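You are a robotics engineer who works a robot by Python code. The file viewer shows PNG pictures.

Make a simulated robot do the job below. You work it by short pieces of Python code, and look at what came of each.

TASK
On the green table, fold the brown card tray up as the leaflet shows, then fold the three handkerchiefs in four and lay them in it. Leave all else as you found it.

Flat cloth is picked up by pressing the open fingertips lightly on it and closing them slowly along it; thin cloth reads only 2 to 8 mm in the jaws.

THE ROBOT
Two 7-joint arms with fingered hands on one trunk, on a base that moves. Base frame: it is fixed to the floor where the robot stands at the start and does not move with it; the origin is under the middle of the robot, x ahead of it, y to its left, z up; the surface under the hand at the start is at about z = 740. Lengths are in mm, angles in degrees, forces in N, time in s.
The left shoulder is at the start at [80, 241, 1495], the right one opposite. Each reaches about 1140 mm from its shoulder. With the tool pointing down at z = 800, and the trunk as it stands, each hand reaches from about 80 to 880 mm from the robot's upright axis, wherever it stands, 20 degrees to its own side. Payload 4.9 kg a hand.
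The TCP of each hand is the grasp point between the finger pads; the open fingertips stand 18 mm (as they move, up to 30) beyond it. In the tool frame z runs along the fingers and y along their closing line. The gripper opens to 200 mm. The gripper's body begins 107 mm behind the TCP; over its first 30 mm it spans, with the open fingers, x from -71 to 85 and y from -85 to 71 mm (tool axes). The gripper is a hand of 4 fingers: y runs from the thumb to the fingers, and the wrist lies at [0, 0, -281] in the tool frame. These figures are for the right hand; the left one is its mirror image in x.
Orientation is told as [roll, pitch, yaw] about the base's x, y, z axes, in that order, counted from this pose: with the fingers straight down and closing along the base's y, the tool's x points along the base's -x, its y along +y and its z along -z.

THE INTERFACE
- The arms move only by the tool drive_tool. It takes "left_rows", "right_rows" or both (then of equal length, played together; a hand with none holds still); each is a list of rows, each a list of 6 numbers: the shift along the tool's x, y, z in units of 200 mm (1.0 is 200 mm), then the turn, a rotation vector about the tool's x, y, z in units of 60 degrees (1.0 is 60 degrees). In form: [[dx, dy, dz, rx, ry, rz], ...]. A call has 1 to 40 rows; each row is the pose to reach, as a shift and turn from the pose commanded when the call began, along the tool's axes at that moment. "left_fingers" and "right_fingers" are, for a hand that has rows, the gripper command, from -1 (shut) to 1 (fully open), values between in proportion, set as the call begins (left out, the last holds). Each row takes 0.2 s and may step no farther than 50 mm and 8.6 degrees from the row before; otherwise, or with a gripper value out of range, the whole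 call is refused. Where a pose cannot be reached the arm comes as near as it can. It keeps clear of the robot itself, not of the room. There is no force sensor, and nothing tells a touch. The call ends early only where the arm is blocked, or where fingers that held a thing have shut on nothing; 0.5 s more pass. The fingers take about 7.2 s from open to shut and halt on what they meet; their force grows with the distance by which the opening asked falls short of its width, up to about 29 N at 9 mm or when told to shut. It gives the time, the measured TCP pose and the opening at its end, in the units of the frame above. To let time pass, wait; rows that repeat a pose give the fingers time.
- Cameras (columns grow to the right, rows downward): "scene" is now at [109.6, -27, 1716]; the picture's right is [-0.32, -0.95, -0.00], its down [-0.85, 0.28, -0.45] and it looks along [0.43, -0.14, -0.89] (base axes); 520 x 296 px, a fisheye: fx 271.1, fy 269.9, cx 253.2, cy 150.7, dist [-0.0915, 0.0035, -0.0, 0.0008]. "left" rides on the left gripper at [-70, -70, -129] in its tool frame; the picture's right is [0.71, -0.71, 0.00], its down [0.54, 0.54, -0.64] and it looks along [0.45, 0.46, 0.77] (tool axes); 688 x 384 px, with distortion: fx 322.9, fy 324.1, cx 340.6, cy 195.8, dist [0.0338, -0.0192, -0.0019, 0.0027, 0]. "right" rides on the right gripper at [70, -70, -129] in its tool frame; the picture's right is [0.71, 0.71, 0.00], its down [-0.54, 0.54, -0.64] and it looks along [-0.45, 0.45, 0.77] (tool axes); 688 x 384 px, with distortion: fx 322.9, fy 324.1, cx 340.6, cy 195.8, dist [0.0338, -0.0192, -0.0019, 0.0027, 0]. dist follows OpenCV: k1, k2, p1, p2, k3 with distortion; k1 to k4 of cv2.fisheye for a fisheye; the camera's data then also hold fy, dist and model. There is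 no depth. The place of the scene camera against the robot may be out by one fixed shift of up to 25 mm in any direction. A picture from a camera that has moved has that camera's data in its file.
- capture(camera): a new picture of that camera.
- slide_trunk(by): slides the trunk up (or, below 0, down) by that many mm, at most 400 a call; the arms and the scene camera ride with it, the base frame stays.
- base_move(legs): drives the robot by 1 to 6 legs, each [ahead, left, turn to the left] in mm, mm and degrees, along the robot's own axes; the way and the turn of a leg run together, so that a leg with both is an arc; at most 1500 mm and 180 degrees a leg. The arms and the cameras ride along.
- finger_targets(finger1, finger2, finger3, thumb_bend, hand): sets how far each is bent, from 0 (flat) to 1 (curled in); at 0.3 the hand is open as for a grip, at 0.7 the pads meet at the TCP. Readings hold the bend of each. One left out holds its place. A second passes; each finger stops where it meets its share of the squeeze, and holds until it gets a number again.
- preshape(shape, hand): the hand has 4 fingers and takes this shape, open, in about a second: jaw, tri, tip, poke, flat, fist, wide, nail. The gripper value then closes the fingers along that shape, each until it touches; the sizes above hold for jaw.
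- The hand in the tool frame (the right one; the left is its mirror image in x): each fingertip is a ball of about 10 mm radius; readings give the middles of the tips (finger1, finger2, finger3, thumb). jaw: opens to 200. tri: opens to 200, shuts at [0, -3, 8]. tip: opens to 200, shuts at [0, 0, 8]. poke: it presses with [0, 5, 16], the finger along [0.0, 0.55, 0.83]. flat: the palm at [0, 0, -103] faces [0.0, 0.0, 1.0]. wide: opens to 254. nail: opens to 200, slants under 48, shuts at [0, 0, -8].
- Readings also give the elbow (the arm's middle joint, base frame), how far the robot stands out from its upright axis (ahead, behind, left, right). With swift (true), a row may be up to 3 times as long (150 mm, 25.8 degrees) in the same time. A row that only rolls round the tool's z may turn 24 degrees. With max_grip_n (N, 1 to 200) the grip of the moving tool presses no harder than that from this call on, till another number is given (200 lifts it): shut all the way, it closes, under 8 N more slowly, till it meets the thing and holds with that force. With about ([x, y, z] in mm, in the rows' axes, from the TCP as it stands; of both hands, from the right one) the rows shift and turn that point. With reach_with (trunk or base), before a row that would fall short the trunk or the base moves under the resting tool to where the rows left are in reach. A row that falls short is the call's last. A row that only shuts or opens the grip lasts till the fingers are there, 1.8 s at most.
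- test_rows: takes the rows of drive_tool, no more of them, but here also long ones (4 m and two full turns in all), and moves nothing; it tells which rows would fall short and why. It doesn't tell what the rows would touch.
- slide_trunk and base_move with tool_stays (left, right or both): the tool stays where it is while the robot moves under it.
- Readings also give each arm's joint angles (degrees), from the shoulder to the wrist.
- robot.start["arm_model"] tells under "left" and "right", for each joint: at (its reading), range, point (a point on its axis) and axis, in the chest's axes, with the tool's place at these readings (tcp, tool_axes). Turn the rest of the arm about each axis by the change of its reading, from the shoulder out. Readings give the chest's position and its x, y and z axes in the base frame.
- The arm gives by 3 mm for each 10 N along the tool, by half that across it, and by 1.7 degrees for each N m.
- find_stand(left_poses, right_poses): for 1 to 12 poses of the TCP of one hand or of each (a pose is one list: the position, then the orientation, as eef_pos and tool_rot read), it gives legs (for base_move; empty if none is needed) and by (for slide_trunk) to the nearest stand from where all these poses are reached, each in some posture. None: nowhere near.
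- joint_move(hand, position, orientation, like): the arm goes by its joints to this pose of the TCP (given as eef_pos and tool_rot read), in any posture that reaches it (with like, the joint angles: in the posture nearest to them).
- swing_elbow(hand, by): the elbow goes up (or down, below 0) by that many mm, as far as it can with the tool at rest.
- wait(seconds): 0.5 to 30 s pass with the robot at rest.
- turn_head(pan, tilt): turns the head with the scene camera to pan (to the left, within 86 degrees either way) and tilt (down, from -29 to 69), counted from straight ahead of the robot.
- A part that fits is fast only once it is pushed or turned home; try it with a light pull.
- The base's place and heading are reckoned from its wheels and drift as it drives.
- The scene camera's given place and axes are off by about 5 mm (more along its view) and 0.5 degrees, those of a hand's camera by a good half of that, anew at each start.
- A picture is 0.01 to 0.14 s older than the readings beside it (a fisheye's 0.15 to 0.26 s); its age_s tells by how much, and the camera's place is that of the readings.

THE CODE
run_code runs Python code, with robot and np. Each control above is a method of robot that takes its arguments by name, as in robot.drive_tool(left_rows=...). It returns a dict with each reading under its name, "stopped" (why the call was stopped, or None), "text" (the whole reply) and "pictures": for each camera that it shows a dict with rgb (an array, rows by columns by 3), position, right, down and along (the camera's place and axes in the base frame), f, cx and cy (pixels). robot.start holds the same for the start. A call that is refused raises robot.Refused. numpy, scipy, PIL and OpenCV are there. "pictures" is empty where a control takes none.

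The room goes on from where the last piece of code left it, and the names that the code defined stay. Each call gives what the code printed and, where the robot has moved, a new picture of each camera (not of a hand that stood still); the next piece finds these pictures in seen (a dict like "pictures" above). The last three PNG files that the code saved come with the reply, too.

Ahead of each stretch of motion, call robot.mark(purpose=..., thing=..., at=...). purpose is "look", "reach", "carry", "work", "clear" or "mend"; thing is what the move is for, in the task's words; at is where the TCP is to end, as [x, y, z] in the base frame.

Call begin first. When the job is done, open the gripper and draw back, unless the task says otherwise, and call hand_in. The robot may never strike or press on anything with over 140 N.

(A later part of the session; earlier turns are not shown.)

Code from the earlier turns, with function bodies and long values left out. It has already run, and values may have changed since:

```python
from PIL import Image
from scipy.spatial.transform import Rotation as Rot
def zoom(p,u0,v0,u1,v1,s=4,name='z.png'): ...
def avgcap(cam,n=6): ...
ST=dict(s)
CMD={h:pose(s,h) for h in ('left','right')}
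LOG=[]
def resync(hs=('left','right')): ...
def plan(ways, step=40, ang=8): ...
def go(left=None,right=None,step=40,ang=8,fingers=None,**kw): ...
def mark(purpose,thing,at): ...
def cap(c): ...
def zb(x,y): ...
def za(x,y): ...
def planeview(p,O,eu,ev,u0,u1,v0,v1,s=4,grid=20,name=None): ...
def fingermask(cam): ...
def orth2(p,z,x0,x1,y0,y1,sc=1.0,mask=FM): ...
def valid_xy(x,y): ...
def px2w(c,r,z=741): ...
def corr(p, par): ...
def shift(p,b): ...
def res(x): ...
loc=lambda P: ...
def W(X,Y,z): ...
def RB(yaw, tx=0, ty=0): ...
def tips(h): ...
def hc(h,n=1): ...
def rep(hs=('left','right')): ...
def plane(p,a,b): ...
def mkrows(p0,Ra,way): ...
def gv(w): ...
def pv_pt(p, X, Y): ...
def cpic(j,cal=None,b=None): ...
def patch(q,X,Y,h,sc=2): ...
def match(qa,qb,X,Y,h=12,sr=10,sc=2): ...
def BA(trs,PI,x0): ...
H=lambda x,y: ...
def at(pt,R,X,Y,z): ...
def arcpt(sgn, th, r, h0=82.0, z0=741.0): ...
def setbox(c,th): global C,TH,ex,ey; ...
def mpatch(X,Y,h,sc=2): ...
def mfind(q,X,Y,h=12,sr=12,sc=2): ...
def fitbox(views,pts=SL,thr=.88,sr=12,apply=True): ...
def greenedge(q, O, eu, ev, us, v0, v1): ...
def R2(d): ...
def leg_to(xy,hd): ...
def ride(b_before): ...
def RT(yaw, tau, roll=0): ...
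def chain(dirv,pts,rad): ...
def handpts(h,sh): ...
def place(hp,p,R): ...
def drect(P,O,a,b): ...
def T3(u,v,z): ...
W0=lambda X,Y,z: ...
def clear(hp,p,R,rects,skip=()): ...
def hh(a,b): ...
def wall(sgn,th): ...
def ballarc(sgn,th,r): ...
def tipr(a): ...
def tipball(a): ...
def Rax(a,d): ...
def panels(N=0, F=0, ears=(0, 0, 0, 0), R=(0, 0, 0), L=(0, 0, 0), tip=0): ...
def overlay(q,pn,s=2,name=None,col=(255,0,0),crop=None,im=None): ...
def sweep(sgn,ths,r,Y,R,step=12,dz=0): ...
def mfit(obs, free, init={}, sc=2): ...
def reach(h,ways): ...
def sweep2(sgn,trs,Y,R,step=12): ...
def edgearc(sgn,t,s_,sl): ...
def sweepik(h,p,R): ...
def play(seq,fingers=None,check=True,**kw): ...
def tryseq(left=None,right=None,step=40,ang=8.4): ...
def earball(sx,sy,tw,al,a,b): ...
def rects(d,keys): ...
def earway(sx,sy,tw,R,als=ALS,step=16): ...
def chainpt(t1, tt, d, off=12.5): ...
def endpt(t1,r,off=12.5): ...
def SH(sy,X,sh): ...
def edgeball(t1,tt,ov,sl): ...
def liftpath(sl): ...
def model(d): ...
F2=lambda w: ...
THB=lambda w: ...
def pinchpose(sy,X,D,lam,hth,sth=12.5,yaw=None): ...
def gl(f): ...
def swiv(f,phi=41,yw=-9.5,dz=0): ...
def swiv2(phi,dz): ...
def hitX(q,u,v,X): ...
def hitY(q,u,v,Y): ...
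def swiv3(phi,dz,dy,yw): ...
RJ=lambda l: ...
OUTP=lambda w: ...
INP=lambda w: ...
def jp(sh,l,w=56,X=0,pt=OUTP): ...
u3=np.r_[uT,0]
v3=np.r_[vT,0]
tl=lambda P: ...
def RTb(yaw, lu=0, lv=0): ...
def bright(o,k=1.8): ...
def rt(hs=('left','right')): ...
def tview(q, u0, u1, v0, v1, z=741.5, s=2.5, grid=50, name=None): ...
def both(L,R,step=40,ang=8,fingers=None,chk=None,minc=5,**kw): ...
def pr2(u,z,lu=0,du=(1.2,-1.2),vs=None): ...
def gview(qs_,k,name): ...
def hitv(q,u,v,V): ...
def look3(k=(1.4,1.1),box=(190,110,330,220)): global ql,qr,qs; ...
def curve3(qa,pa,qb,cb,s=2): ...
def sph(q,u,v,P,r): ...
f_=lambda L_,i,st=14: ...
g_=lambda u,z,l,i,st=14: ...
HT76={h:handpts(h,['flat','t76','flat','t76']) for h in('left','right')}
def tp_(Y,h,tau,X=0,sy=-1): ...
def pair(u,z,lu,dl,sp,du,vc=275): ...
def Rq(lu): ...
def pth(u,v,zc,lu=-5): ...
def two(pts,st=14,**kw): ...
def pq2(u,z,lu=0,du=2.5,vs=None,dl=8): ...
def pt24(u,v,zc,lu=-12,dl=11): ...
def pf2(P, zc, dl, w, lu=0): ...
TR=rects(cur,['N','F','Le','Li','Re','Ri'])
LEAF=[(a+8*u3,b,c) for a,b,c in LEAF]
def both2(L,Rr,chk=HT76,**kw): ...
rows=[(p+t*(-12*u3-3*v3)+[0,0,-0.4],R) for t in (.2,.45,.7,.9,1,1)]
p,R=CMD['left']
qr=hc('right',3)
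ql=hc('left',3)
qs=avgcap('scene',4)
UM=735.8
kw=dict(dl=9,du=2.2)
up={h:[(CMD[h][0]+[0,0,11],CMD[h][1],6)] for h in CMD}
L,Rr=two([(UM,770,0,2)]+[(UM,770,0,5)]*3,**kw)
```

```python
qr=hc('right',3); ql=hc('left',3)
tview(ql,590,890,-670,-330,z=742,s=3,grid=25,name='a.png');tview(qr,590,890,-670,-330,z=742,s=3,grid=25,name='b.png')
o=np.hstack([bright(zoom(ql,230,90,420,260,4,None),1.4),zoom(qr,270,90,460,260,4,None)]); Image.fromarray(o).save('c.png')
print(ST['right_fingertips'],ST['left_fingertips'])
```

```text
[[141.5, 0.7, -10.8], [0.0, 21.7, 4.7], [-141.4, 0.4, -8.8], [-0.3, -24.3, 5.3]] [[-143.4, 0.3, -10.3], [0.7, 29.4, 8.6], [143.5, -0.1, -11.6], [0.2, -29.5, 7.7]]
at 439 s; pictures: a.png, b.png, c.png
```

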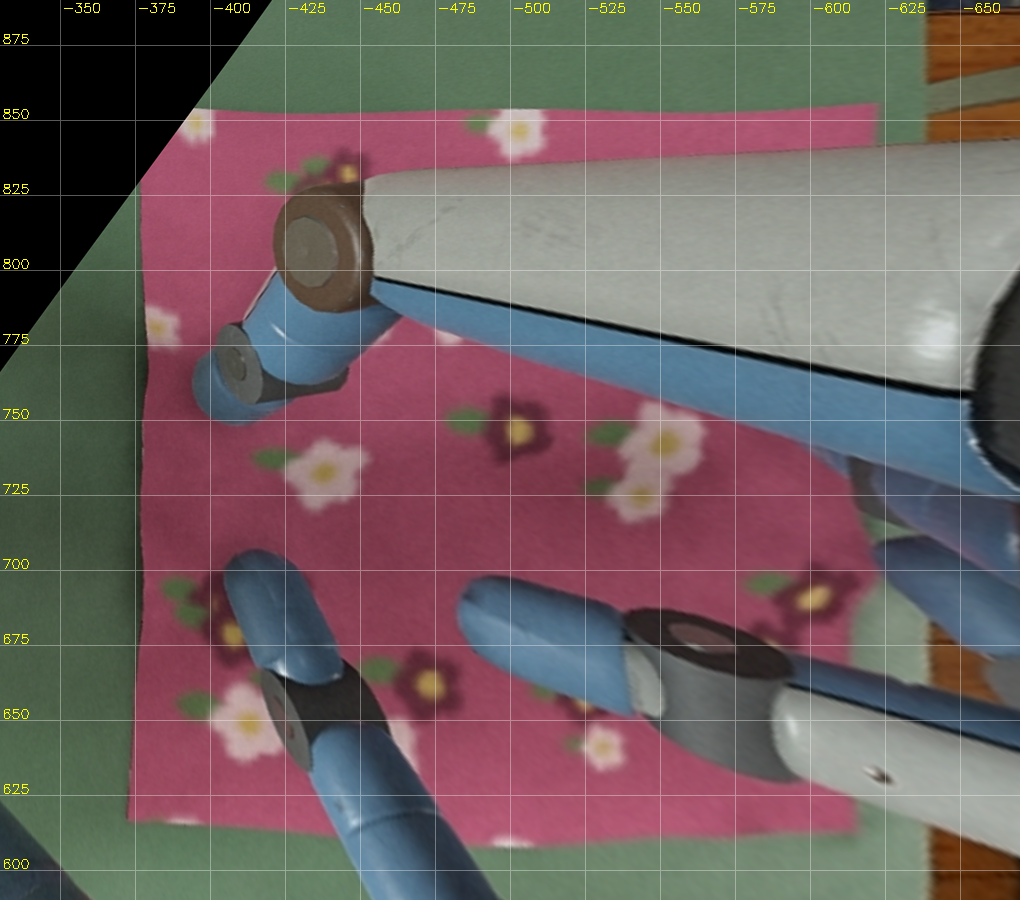

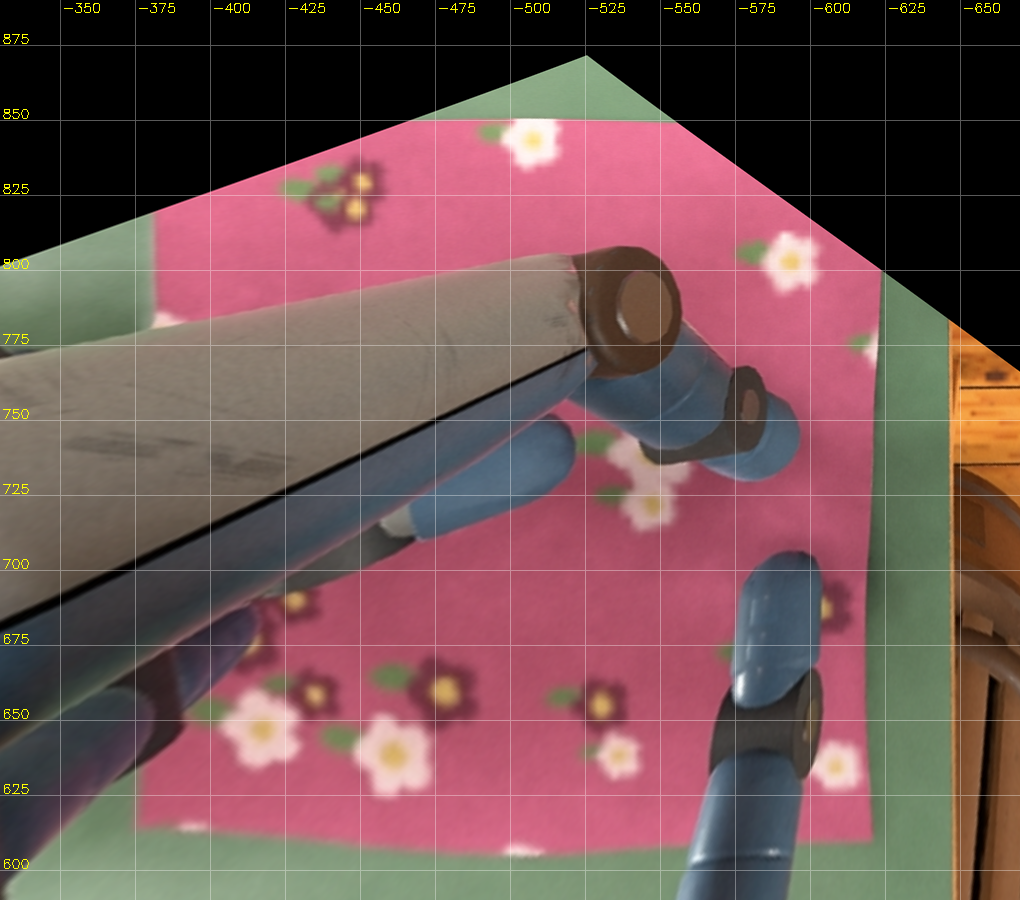

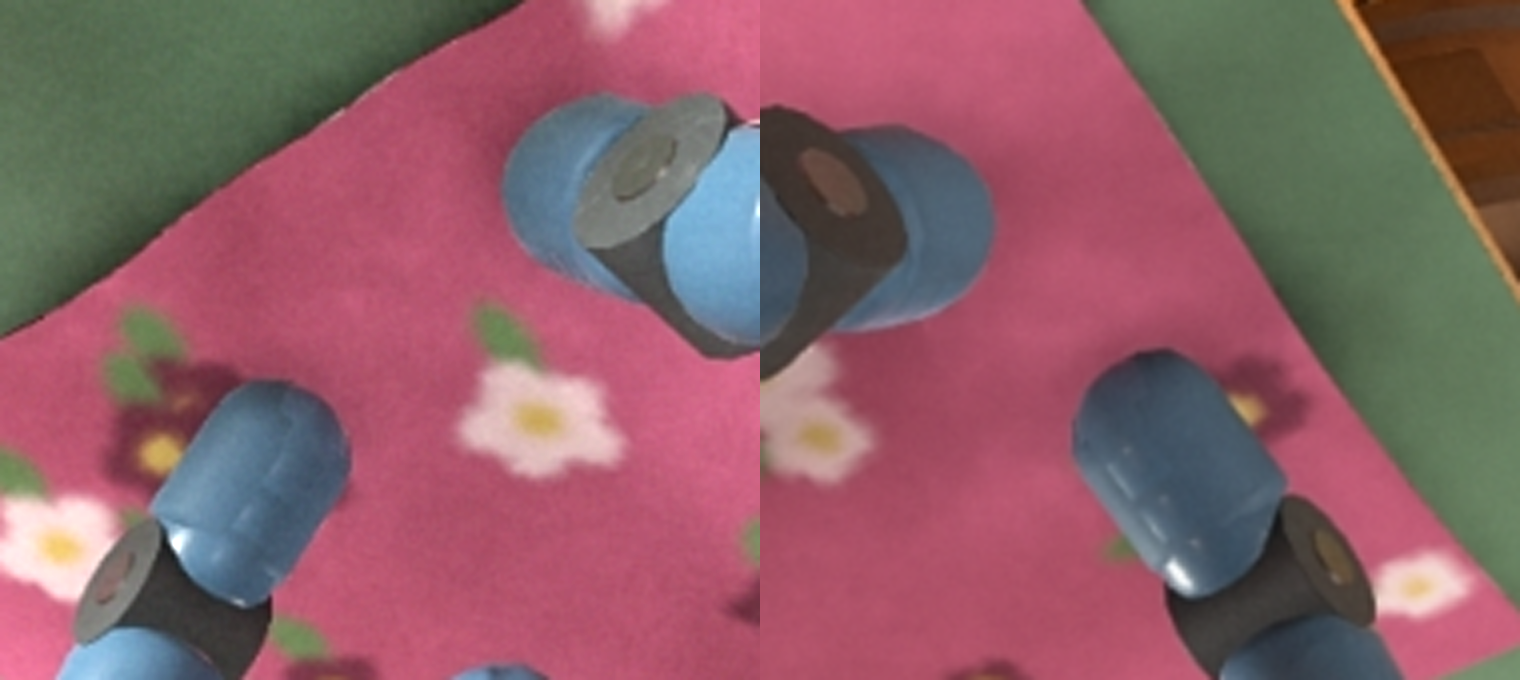

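```python
VS=(-399.5,-598.5); UM=732.2
kw=dict(dl=9,du=2)
L,Rr=two([(UM,768,0,2),(UM,767,0,5)],**kw)
both2(L,Rr,fingers={'right':gv(42)})
rt(); print(ST['right_fingertips'],ST['left_fingertips'])
```

```text
tray gap 28.3
rows 4 hand gap 8.6 leaflet gap [np.float64(89.9), np.float64(265.8)]
left tcp [ 733.3 -400.3  769.1] cmd [ 734.2 -399.5  767. ] w 37.3 bend [0.0, 0.62, 0.0, 0.63] 
  tips [[710.4, -256.2, 781.8], [704.4, -405.6, 760.6], [755.8, -542.0, 781.2], [762.5, -395.9, 761.3]] 
  q [27.6, 68.4, -125.1, 79.7, 70.7, -53.4, -106.1] [0.2, 0.2, 114.0]
right tcp [ 729.8 -598.8  768.3] cmd [ 730.2 -598.5  767. ] w 42.5 bend [0.0, 0.62, 0.0, 0.61] 
  tips [[751.9, -742.8, 780.7], [699.6, -604.1, 760.7], [706.9, -454.6, 782.4], [759.3, -594.8, 759.8]] 
  q [29.8, 56.9, -111.0, 78.6, 58.8, -66.1, -126.6] [0.2, -0.2, 114.0]
[[145.6, 0.7, -12.9], [0.6, 30.7, 7.7], [-146.0, 0.2, -13.6], [0.7, -29.8, 8.4]] [[-145.9, 0.3, -13.2], [0.7, 29.4, 8.6], [143.5, -0.1, -11.6], [0.2, -29.5, 7.7]]
at 441 s; pictures: scene, right, left
```

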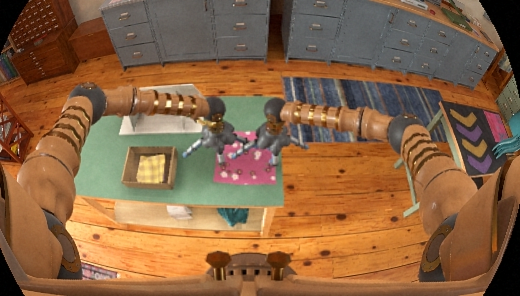

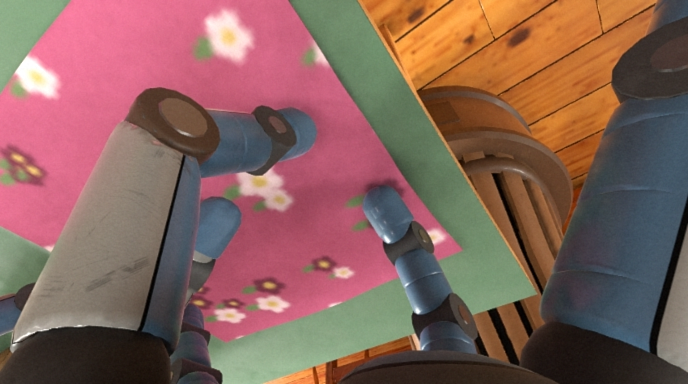

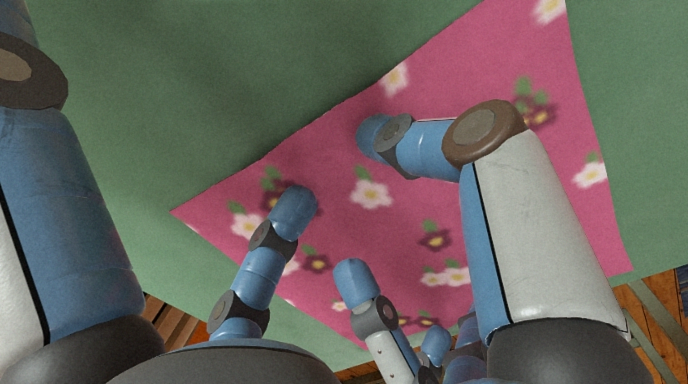

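```python
resync()
L,Rr=two([(UM,757.5,0,5)],**kw)
both2(L,Rr); rt()
mark('work','pink handkerchief',Rr[-1][0])
try: play({h:[CMD[h]]*2 for h in CMD},fingers={'left':gv(18),'right':gv(18)},check=False)
except RuntimeError as e: print(str(e)[:300])
rt()
qr=hc('right',2); ql=hc('left',2)
o=np.hstack([bright(zoom(ql,230,70,420,260,4,None),1.5),zoom(qr,270,70,460,260,4,None)]); Image.fromarray(o).save('c.png')
tview(ql,590,890,-670,-330,z=742,s=3,grid=25,name='a.png');tview(qr,590,890,-670,-330,z=742,s=3,grid=25,name='b.png');
```

```text
tray gap 28.3
rows 3 hand gap 8.2 leaflet gap [np.float64(94.6), np.float64(266.1)]
left tcp [ 734.4 -400.1  759.4] cmd [ 734.2 -399.5  757.5] w 37.8 bend [0.0, 0.63, 0.0, 0.63] 
  tips [[711.4, -256.1, 773.1], [706.5, -404.1, 751.0], [756.7, -542.5, 769.8], [761.7, -395.7, 750.9]] 
  q [26.9, 67.5, -125.3, 78.1, 70.0, -53.1, -106.2] [-0.2, -0.2, 114.0]
right tcp [ 730.  -599.5  759.4] cmd [ 730.2 -598.5  757.5] w 43.0 bend [0.0, 0.62, 0.0, 0.61] 
  tips [[751.9, -743.3, 773.3], [700.1, -604.6, 752.2], [707.0, -455.2, 772.0], [759.5, -595.6, 751.1]] 
  q [29.1, 56.3, -111.2, 77.2, 58.0, -65.5, -126.6] [-0.1, 0.4, 114.0]
left tcp [ 734.4 -399.6  757.1] cmd [ 734.2 -399.5  757.5] w 18.2 bend [0.17, 0.73, 0.17, 0.67] 
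  tips [[714.7, -272.1, 758.7], [728.5, -400.3, 756.1], [755.0, -526.5, 756.3], [746.2, -397.8, 753.1]] 
  q [26.9, 67.4, -125.4, 78.0, 69.8, -53.0, -106.0] [-0.3, -0.2, 114.0]
right tcp [ 730.1 -599.2  758.2] cmd [ 730.2 -598.5  757.5] w 8.8 bend [0.18, 0.74, 0.2, 0.69] 
  tips [[750.9, -725.7, 758.1], [726.5, -599.6, 757.7], [710.7, -476.3, 755.8], [741.1, -597.7, 752.1]] 
  q [29.1, 56.2, -111.3, 77.3, 57.8, -65.4, -126.5] [-0.1, 0.4, 114.0]
at 444 s; pictures: scene, right, left, c.png, a.png, b.png
```

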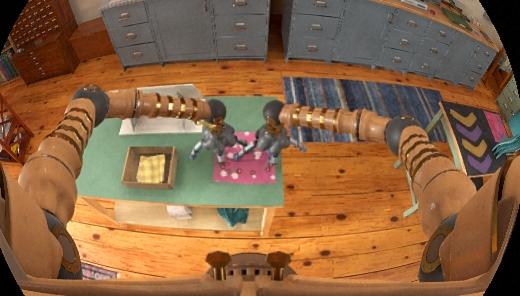

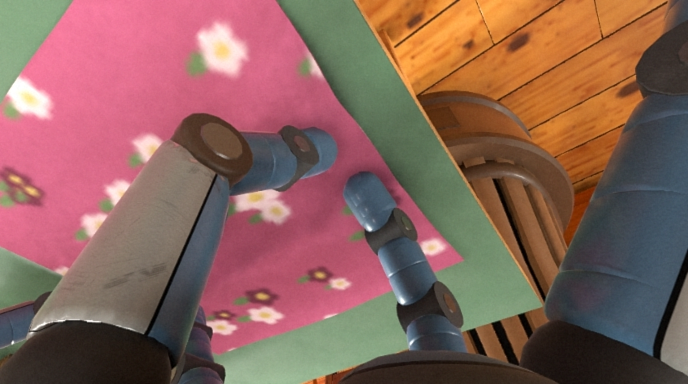

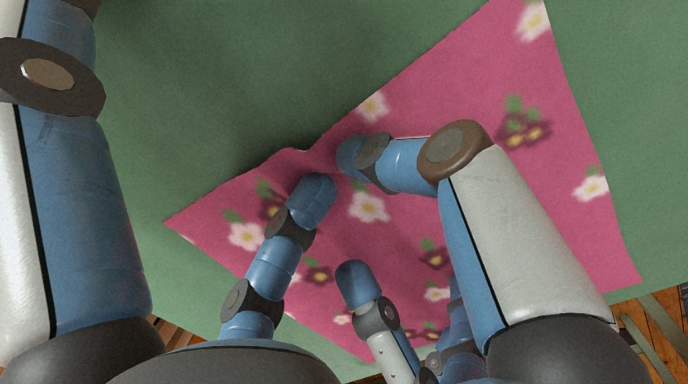

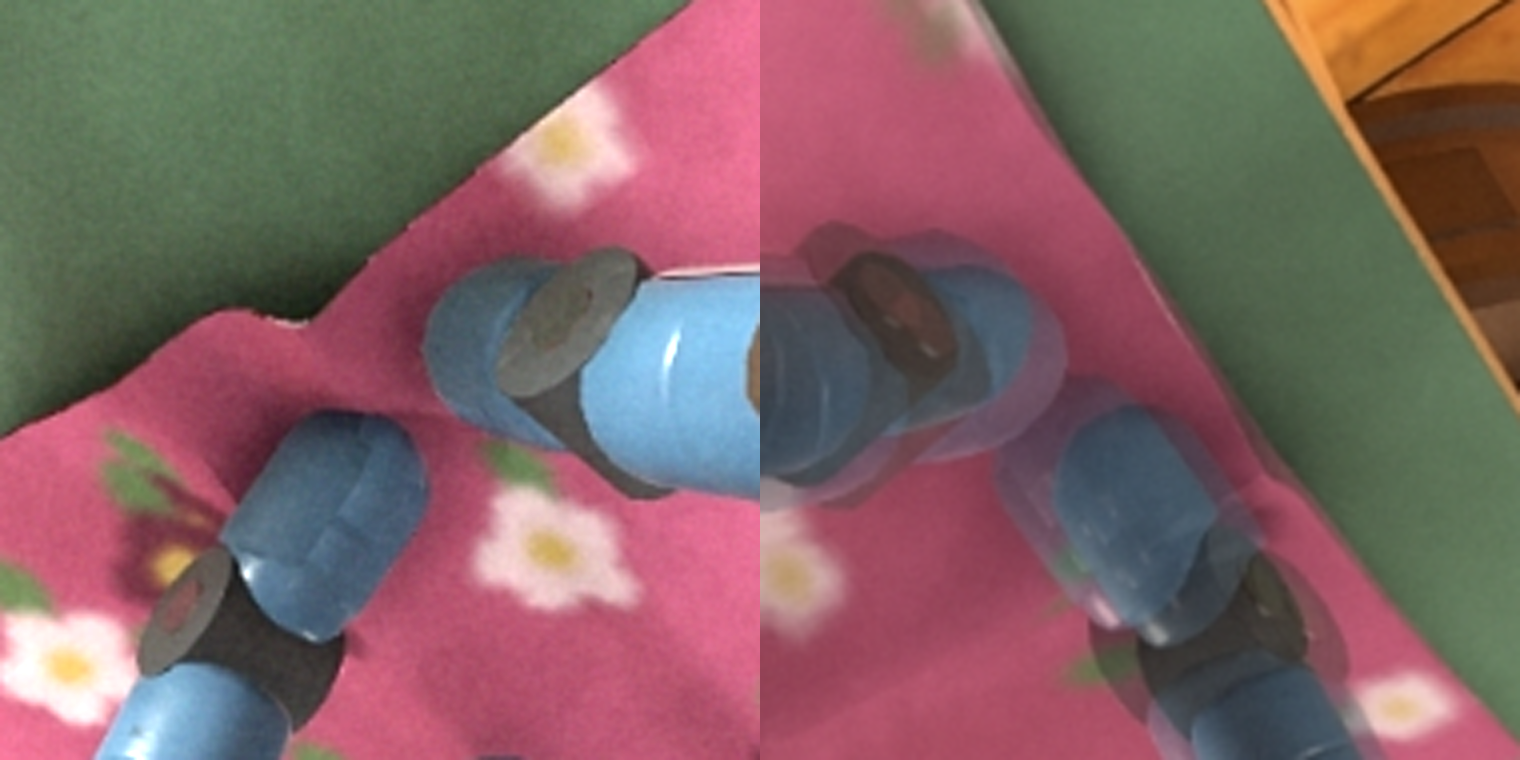

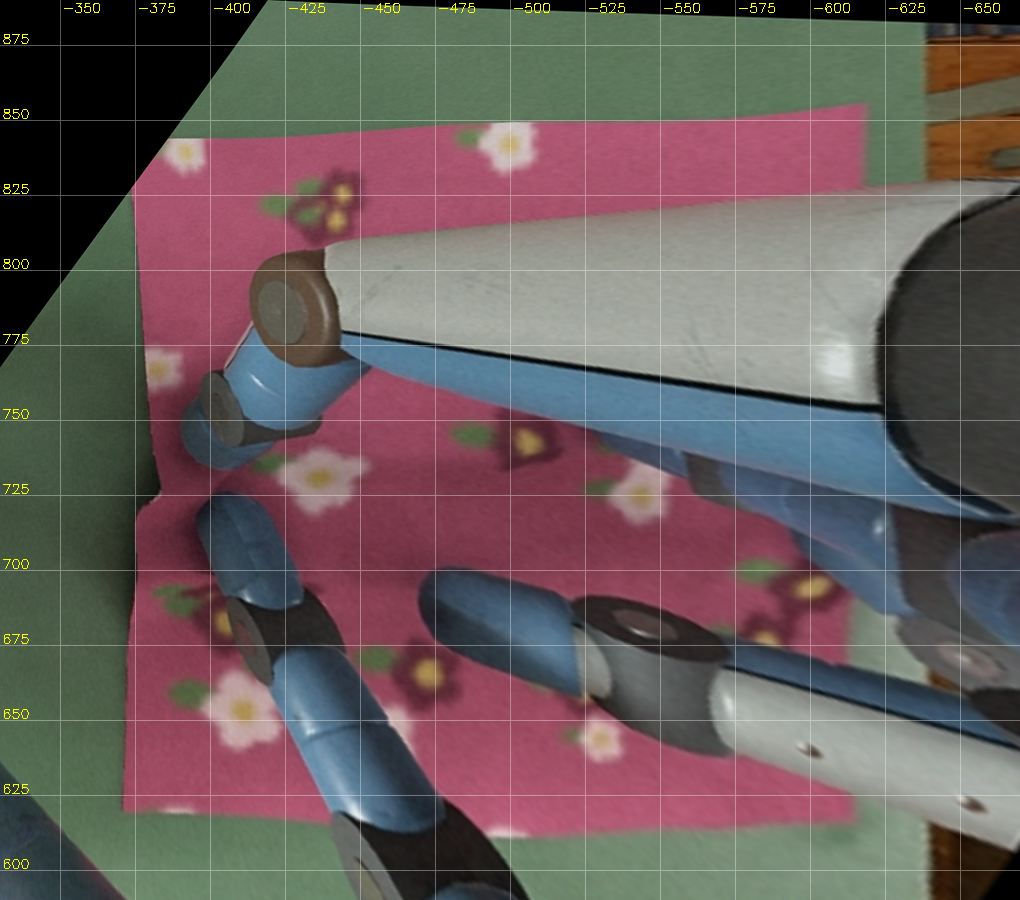

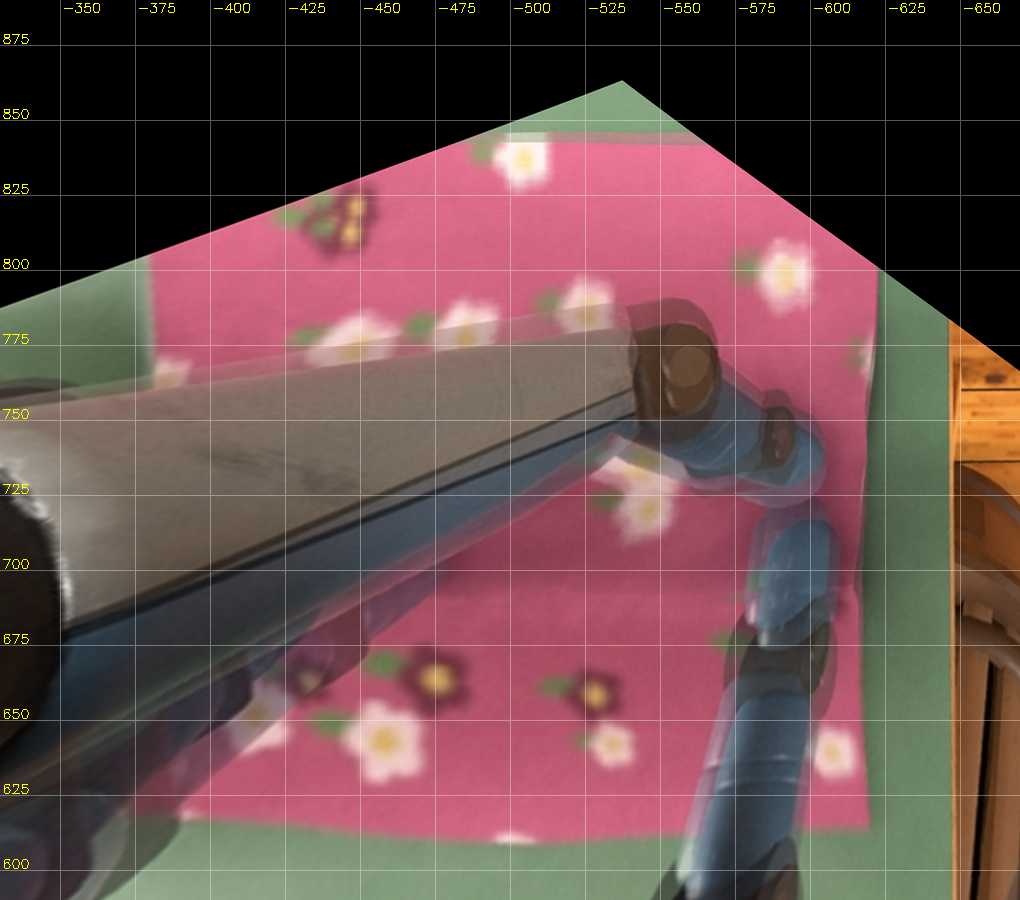

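```python
qr=hc('right',3); ql=hc('left',3); qs=avgcap('scene',6)
Image.fromarray(bright(zoom(ql,150,40,520,384,3,None),1.6)).save('a.png'); Image.fromarray(bright(zoom(qr,150,40,520,384,3,None),1.15)).save('b.png'); zoom(qs,200,120,300,195,12,'c.png')
for t in LOG[-1:]: print(t[-700:])
```

```text
, 0.4, 114.0]
right_width: 8.8
right_shape: tip
right_bend: [0.18, 0.74, 0.2, 0.69]
right_fingertips: [[128.2, -0.8, 1.0], [-0.2, 3.6, 0.5], [-124.4, 0.1, 1.5], [0.2, -11.1, 6.1]]
right_joint angles: [29.1, 56.2, -111.3, 77.3, 57.8, -65.4, -126.5]
right_elbow: [739.0, -739.0, 1234.0]
left joints allow a turn about the tool's z of: [70.0, -310.0]
right joints allow a turn about the tool's z of: [330.0, -50.0]
trunk travel left (down, up): [-512.0, 328.0]
robot x, y, heading: [234.0, -476.5, 15.6]
stands out: [730.0, 300.0, 480.0, 460.0]
chest position: [242.3, -477.8, 1494.8]
chest axes: [[0.9636, 0.2673, -0.0049], [-0.2673, 0.9636, -0.0001], [0.0047, 0.0014, 1.0]]
head pan, tilt: [0.0, 59.9]
at 444 s; pictures: a.png, b.png, c.png
```

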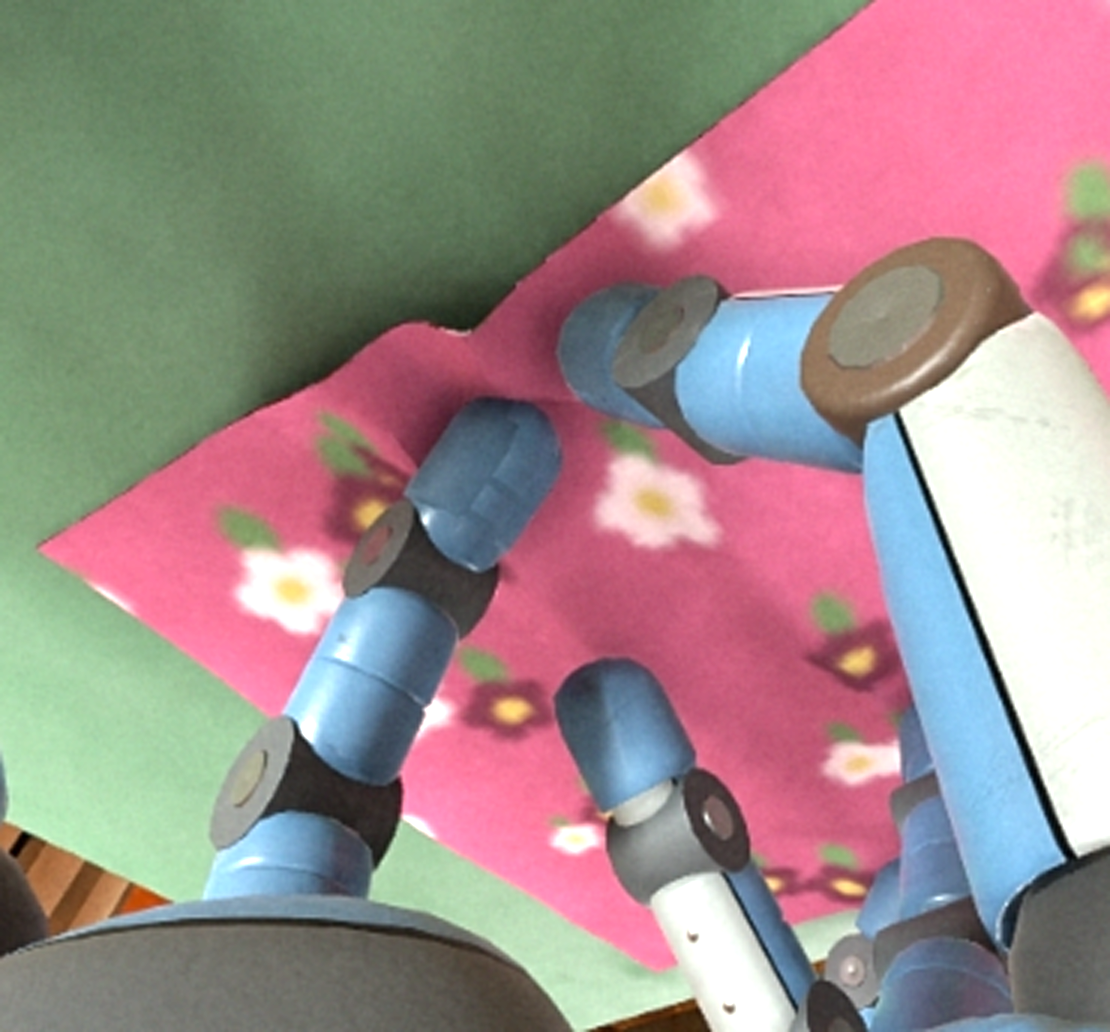

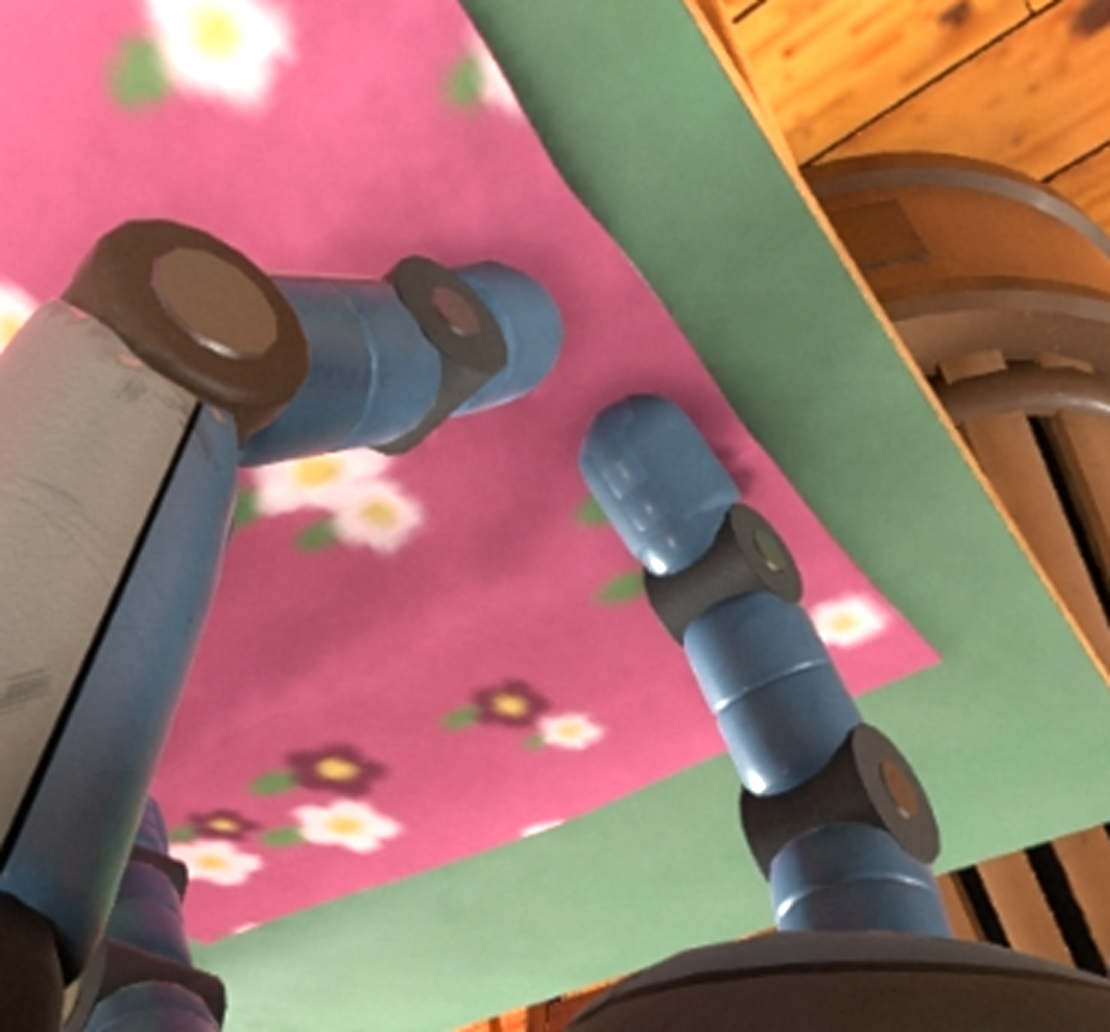

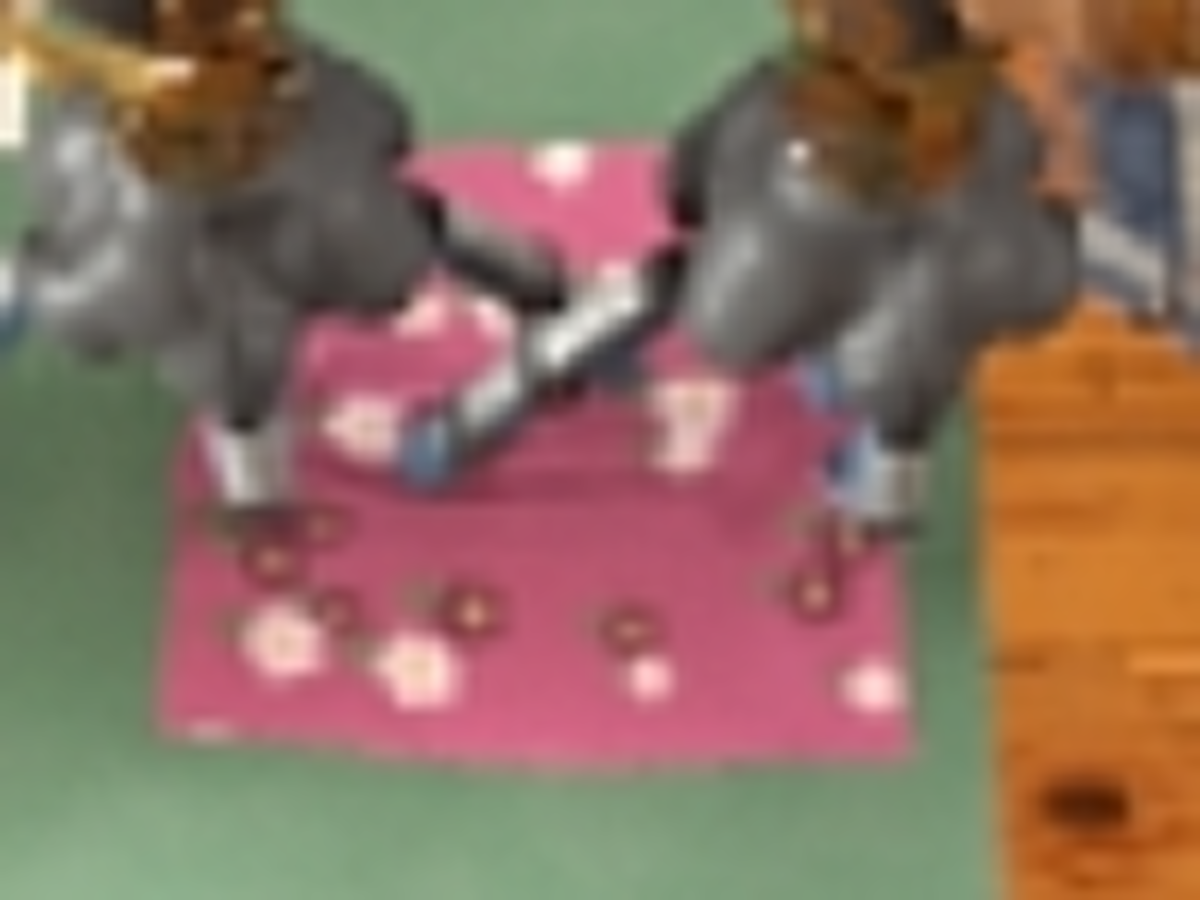

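```python
mark('mend','pink handkerchief',T3(733,-596,757))
up={h:[(CMD[h][0]+[0,0,14],CMD[h][1],7)] for h in CMD}
both2(up['left'],up['right'])
VS=(-396.5,-596.5); UM=732.5; kw=dict(dl=10.3,du=-0.3)
L,Rr=two([(UM,772,0,2),(UM,772,0,5),(UM,771,0,5)],**kw)
both2(L,Rr,fingers={'left':gv(52),'right':gv(52)})
rt(); print(ST['right_fingertips'],ST['left_fingertips'])
qr=hc('right',2); ql=hc('left',2)
tview(ql,590,890,-670,-330,z=742,s=3,grid=25,name='a.png');tview(qr,590,890,-670,-330,z=742,s=3,grid=25,name='b.png');
```

```text
tray gap 28.3
rows 2 hand gap 8.6 leaflet gap [np.float64(90.9), np.float64(266.9)]
STOPPED: stopped in row 1 (right hand): the held thing left the tool; the commanded pose is now the measured one
Traceback (most recent call last):
  File "code202", line 3, in <module>
    both2(up['left'],up['right'])
    ~~~~~^^^^^^^^^^^^^^^^^^^^^^^^
  File "code189", line 5, in both2
    return both(L,Rr,chk=chk,**kw)
  File "code126", line 8, in both
    return play(seq,fingers,**kw)
  File "code47", line 13, in play
    resync(seq.keys()); raise RuntimeError(r['text'])
                        ^^^^^^^^^^^^^^^^^^^^^^^^^^^^^
RuntimeError: time: 444.2
left_eef_pos: [813.1, -195.5, 761.6]
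left_tool_rot: [-0.3, -0.2, 114.0]
left_width: 17.3
left_shape: tip
left_bend: [0.0, 0.66, 0.0, 0.67]
left_fingertips: [[-142.3, -0.1, -10.6], [0.1, 20.1, 8.0], [143.5, -0.3, -11.1], [0.1, -20.5, 10.0]]
left_joint angles: [27.1, 67.9, -125.3, 79.0, 69.7, -53.3, -105.6]
left_elbow: [569.0, 23.0, 1303.0]
right_eef_pos: [861.7, -388.7, 763.0]
right_tool_rot: [-0.2, 0.3, 113.9]
right_width: 18.7
right_shape: tip
right_bend: [0.0, 0.65, 0.0, 0.66]
right_fingertips: [[146.0, 0.3, -13.4], [0.3, 22.0, 9.5], [-146.6, -0.5, -12.2], [0.1, -21.8, 9.4]]
right_joint angles: [29.1, 57.2, -111.8, 78.0, 58.6, -65.3, -125.8]
right_elbow: [743.0, -739.0, 1239.0]
left joints allow a turn about the tool's z of: [70.0, -320.0]
right joints allow a turn about the tool's z of: [330.0, -50.0]
trunk travel left (down, up): [-512.0, 328.0]
robot x, y, heading: [234.0, -476.5, 15.6]
stands out: [730.0, 300.0, 490.0, 470.0]
chest position: [242.8, -477.6, 1493.8]
chest axes: [[0.9636, 0.2673, -0.0053], [-0.2673, 0.9636, -0.0001], [0.005, 0.0015, 1.0]]
head pan, tilt: [0.0, 59.9]
stopped in row 1 (right hand): the held thing left the tool; the commanded pose is now the measured one
at 444 s; pictures: scene, right, left
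```

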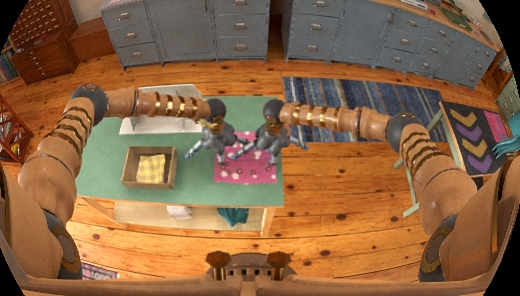

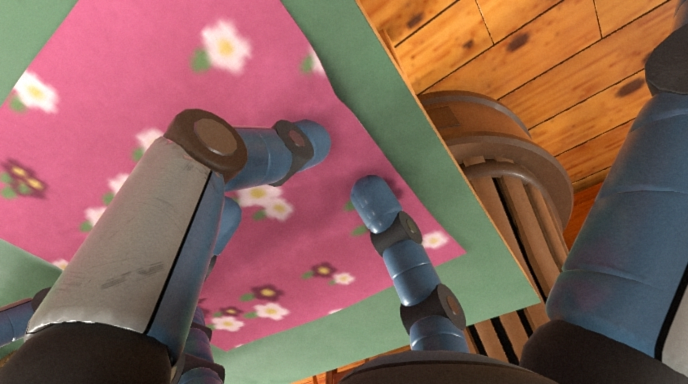

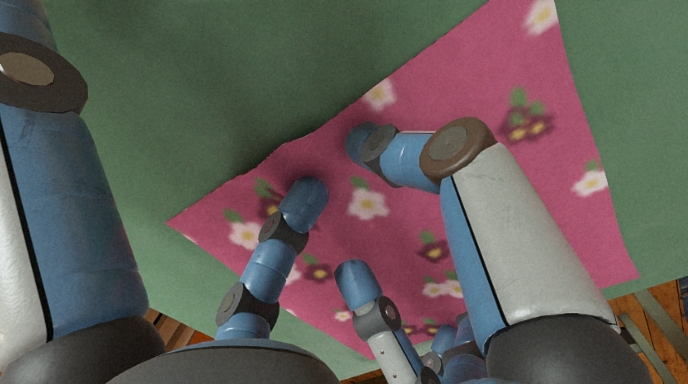

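```python
VS=(-396.5,-596.5); UM=732.5; kw=dict(dl=10.3,du=-0.3)
L,Rr=two([(UM,773,0,6),(UM,773,0,5),(UM,773,0,5),(UM,772,0,5)],**kw)
both2(L,Rr,fingers={'left':gv(52),'right':gv(52)})
rt(); print(ST['right_fingertips'],ST['left_fingertips'])
qr=hc('right',2); ql=hc('left',2)
tview(ql,590,890,-670,-330,z=742,s=3,grid=25,name='a.png');tview(qr,590,890,-670,-330,z=742,s=3,grid=25,name='b.png');
```

```text
tray gap 25.9
rows 6 hand gap 7.9 leaflet gap [np.float64(93.6), np.float64(264.9)]
left tcp [ 731.5 -396.4  772.8] cmd [ 732.2 -396.5  772. ] w 51.5 bend [0.0, 0.6, 0.0, 0.6] 
  tips [[706.2, -255.0, 783.6], [696.6, -402.4, 764.7], [757.1, -537.5, 784.7], [765.4, -390.7, 765.1]] 
  q [28.6, 68.7, -125.0, 81.2, 69.6, -53.8, -104.2] [-0.2, 0.3, 115.2]
right tcp [ 732.8 -596.3  772.3] cmd [ 732.8 -596.5  772. ] w 51.5 bend [0.0, 0.6, 0.0, 0.6] 
  tips [[758.1, -740.1, 787.0], [698.4, -602.6, 764.0], [707.6, -451.8, 783.7], [767.7, -589.6, 763.7]] 
  q [28.9, 57.9, -111.4, 78.8, 59.2, -66.1, -126.7] [0.0, 0.3, 115.1]
[[146.1, 0.2, -13.9], [0.2, 35.0, 8.3], [-146.6, -0.5, -12.2], [-0.5, -35.6, 8.6]] [[-143.6, -0.1, -11.6], [-0.3, 35.4, 8.0], [143.5, -0.3, -11.1], [0.3, -34.4, 7.8]]
at 446 s; pictures: scene, right, left, a.png, b.png
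```

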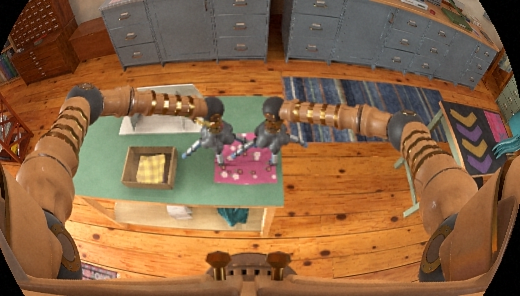

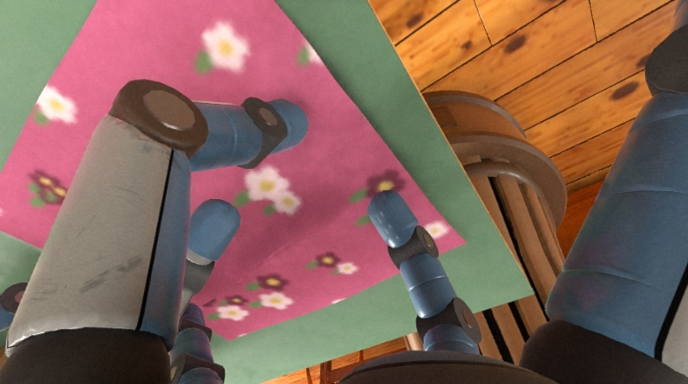

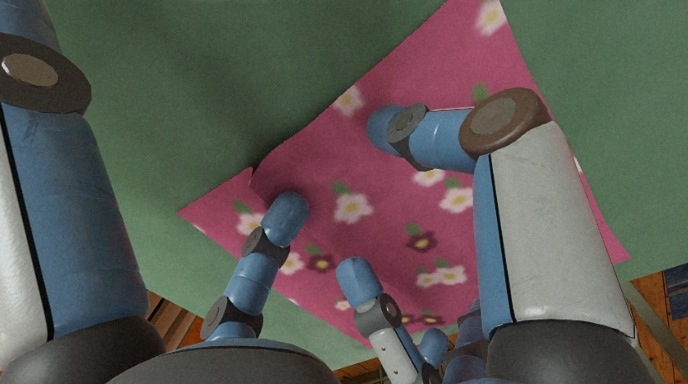

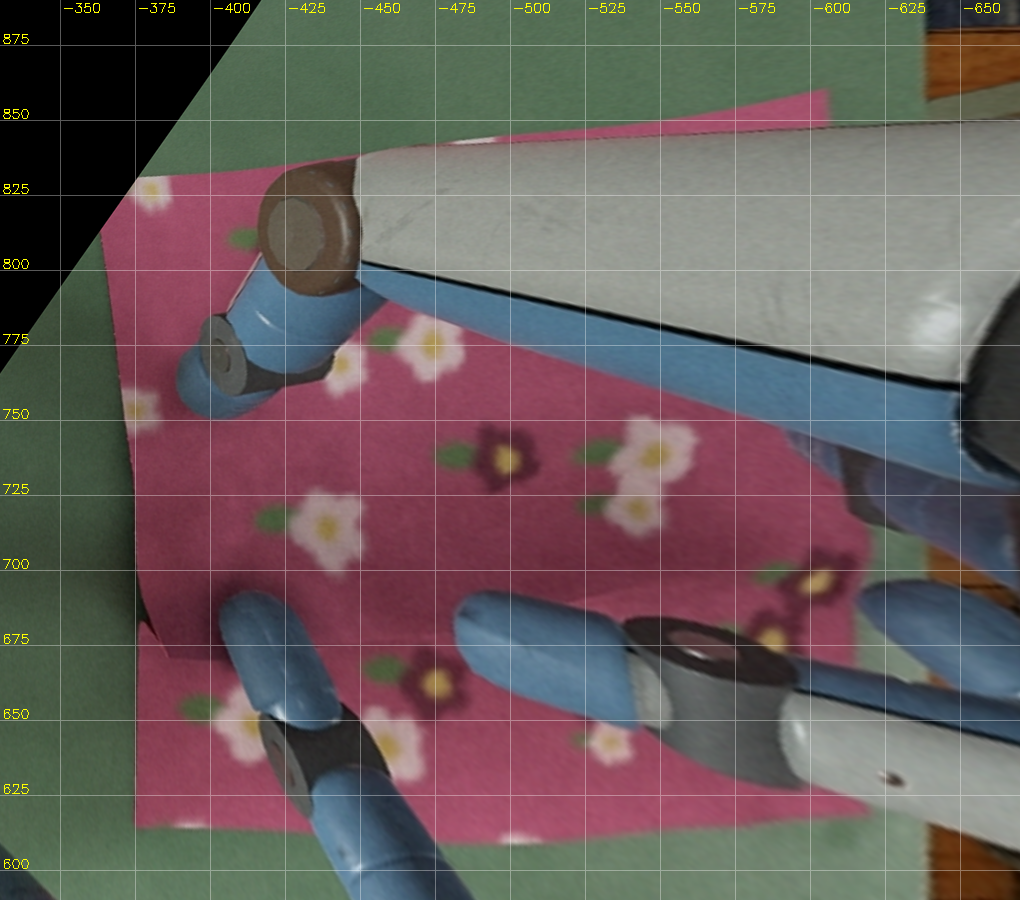

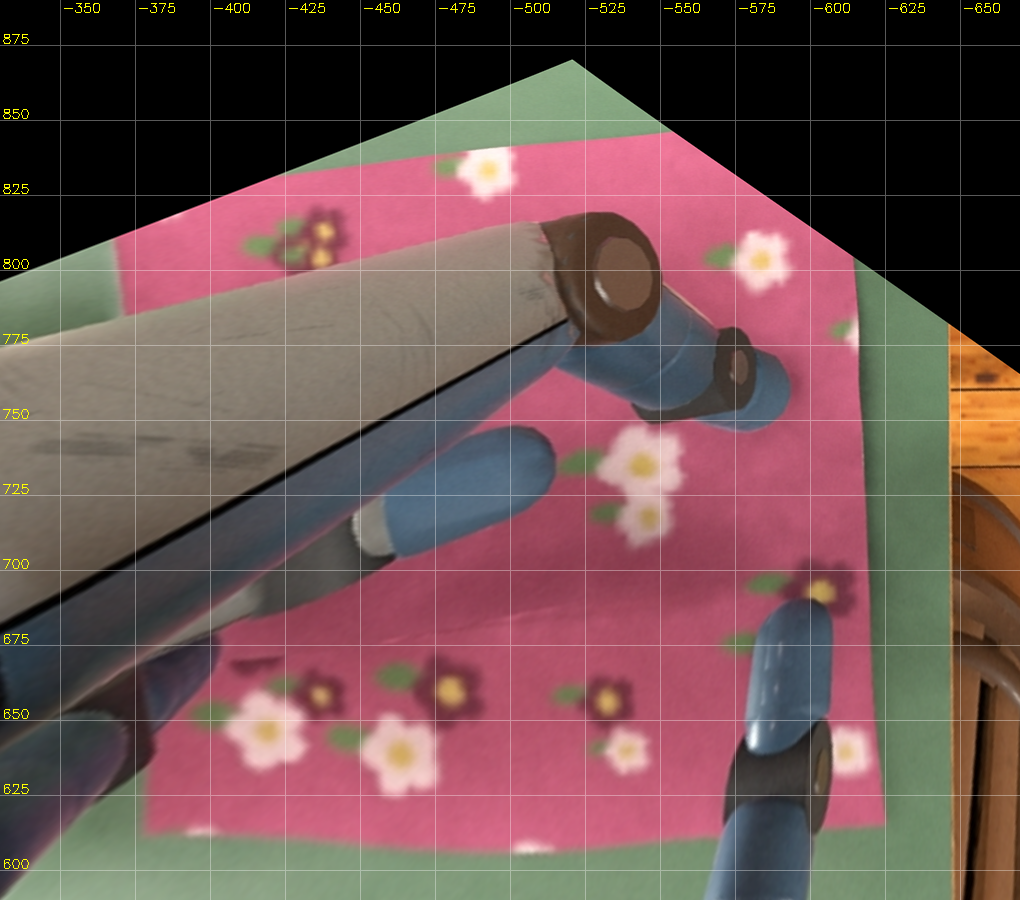

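```python
def ptw(u,v,zc,w,lu,dl=10.3):
    R=RTb(90+dl)@Rot.from_euler('x',lu,degrees=True).as_matrix(); return (T3(u,v,zc)-R@np.array([0,-(w/2+9.5),8.]),R)
L=[ptw(772,-386,768,52,-16)+(10,),ptw(774,-385,749.8,52,-16)+(7,),ptw(808,-391,749.8,52,-16)+(6,)]
Rr=[CMD['right']]*3
seq=plan({'left':L,'right':Rr}); print(min(hh(place(HT76['left'],*a),place(HT76['right'],*b))[0] for a,b in zip(seq['left'],seq['right'])),min(clear(HT76['left'],*a,LEAF)[0] for a in seq['left']),min(clear(HT76['left'],*a,TR)[0] for a in seq['left']))
mark('mend','pink handkerchief',L[-1][0])
go(left=L)
rt(('left',))
qr=hc('right',2); ql=hc('left',2); qs=avgcap('scene',4)
tview(ql,590,890,-670,-330,z=742,s=3,grid=25,name='a.png');tview(qr,590,890,-670,-330,z=742,s=3,grid=25,name='b.png');tview(qs,600,930,-670,-330,z=742,s=3,grid=25,name='c.png');
```

```text
21.2 23.1 19.4
left tcp [ 776.5 -397.   769.2] cmd [ 776.6 -396.7  767.3] w 50.9 bend [0.0, 0.6, 0.0, 0.6] 
  tips [[754.4, -255.1, 780.6], [740.8, -403.1, 771.2], [805.1, -537.7, 779.5], [807.0, -391.8, 752.3]] 
  q [18.3, 63.7, -114.0, 51.6, 94.8, -66.3, -135.2] [15.9, -0.1, 115.2]
at 449 s; pictures: scene, left, a.png, b.png, c.png
```

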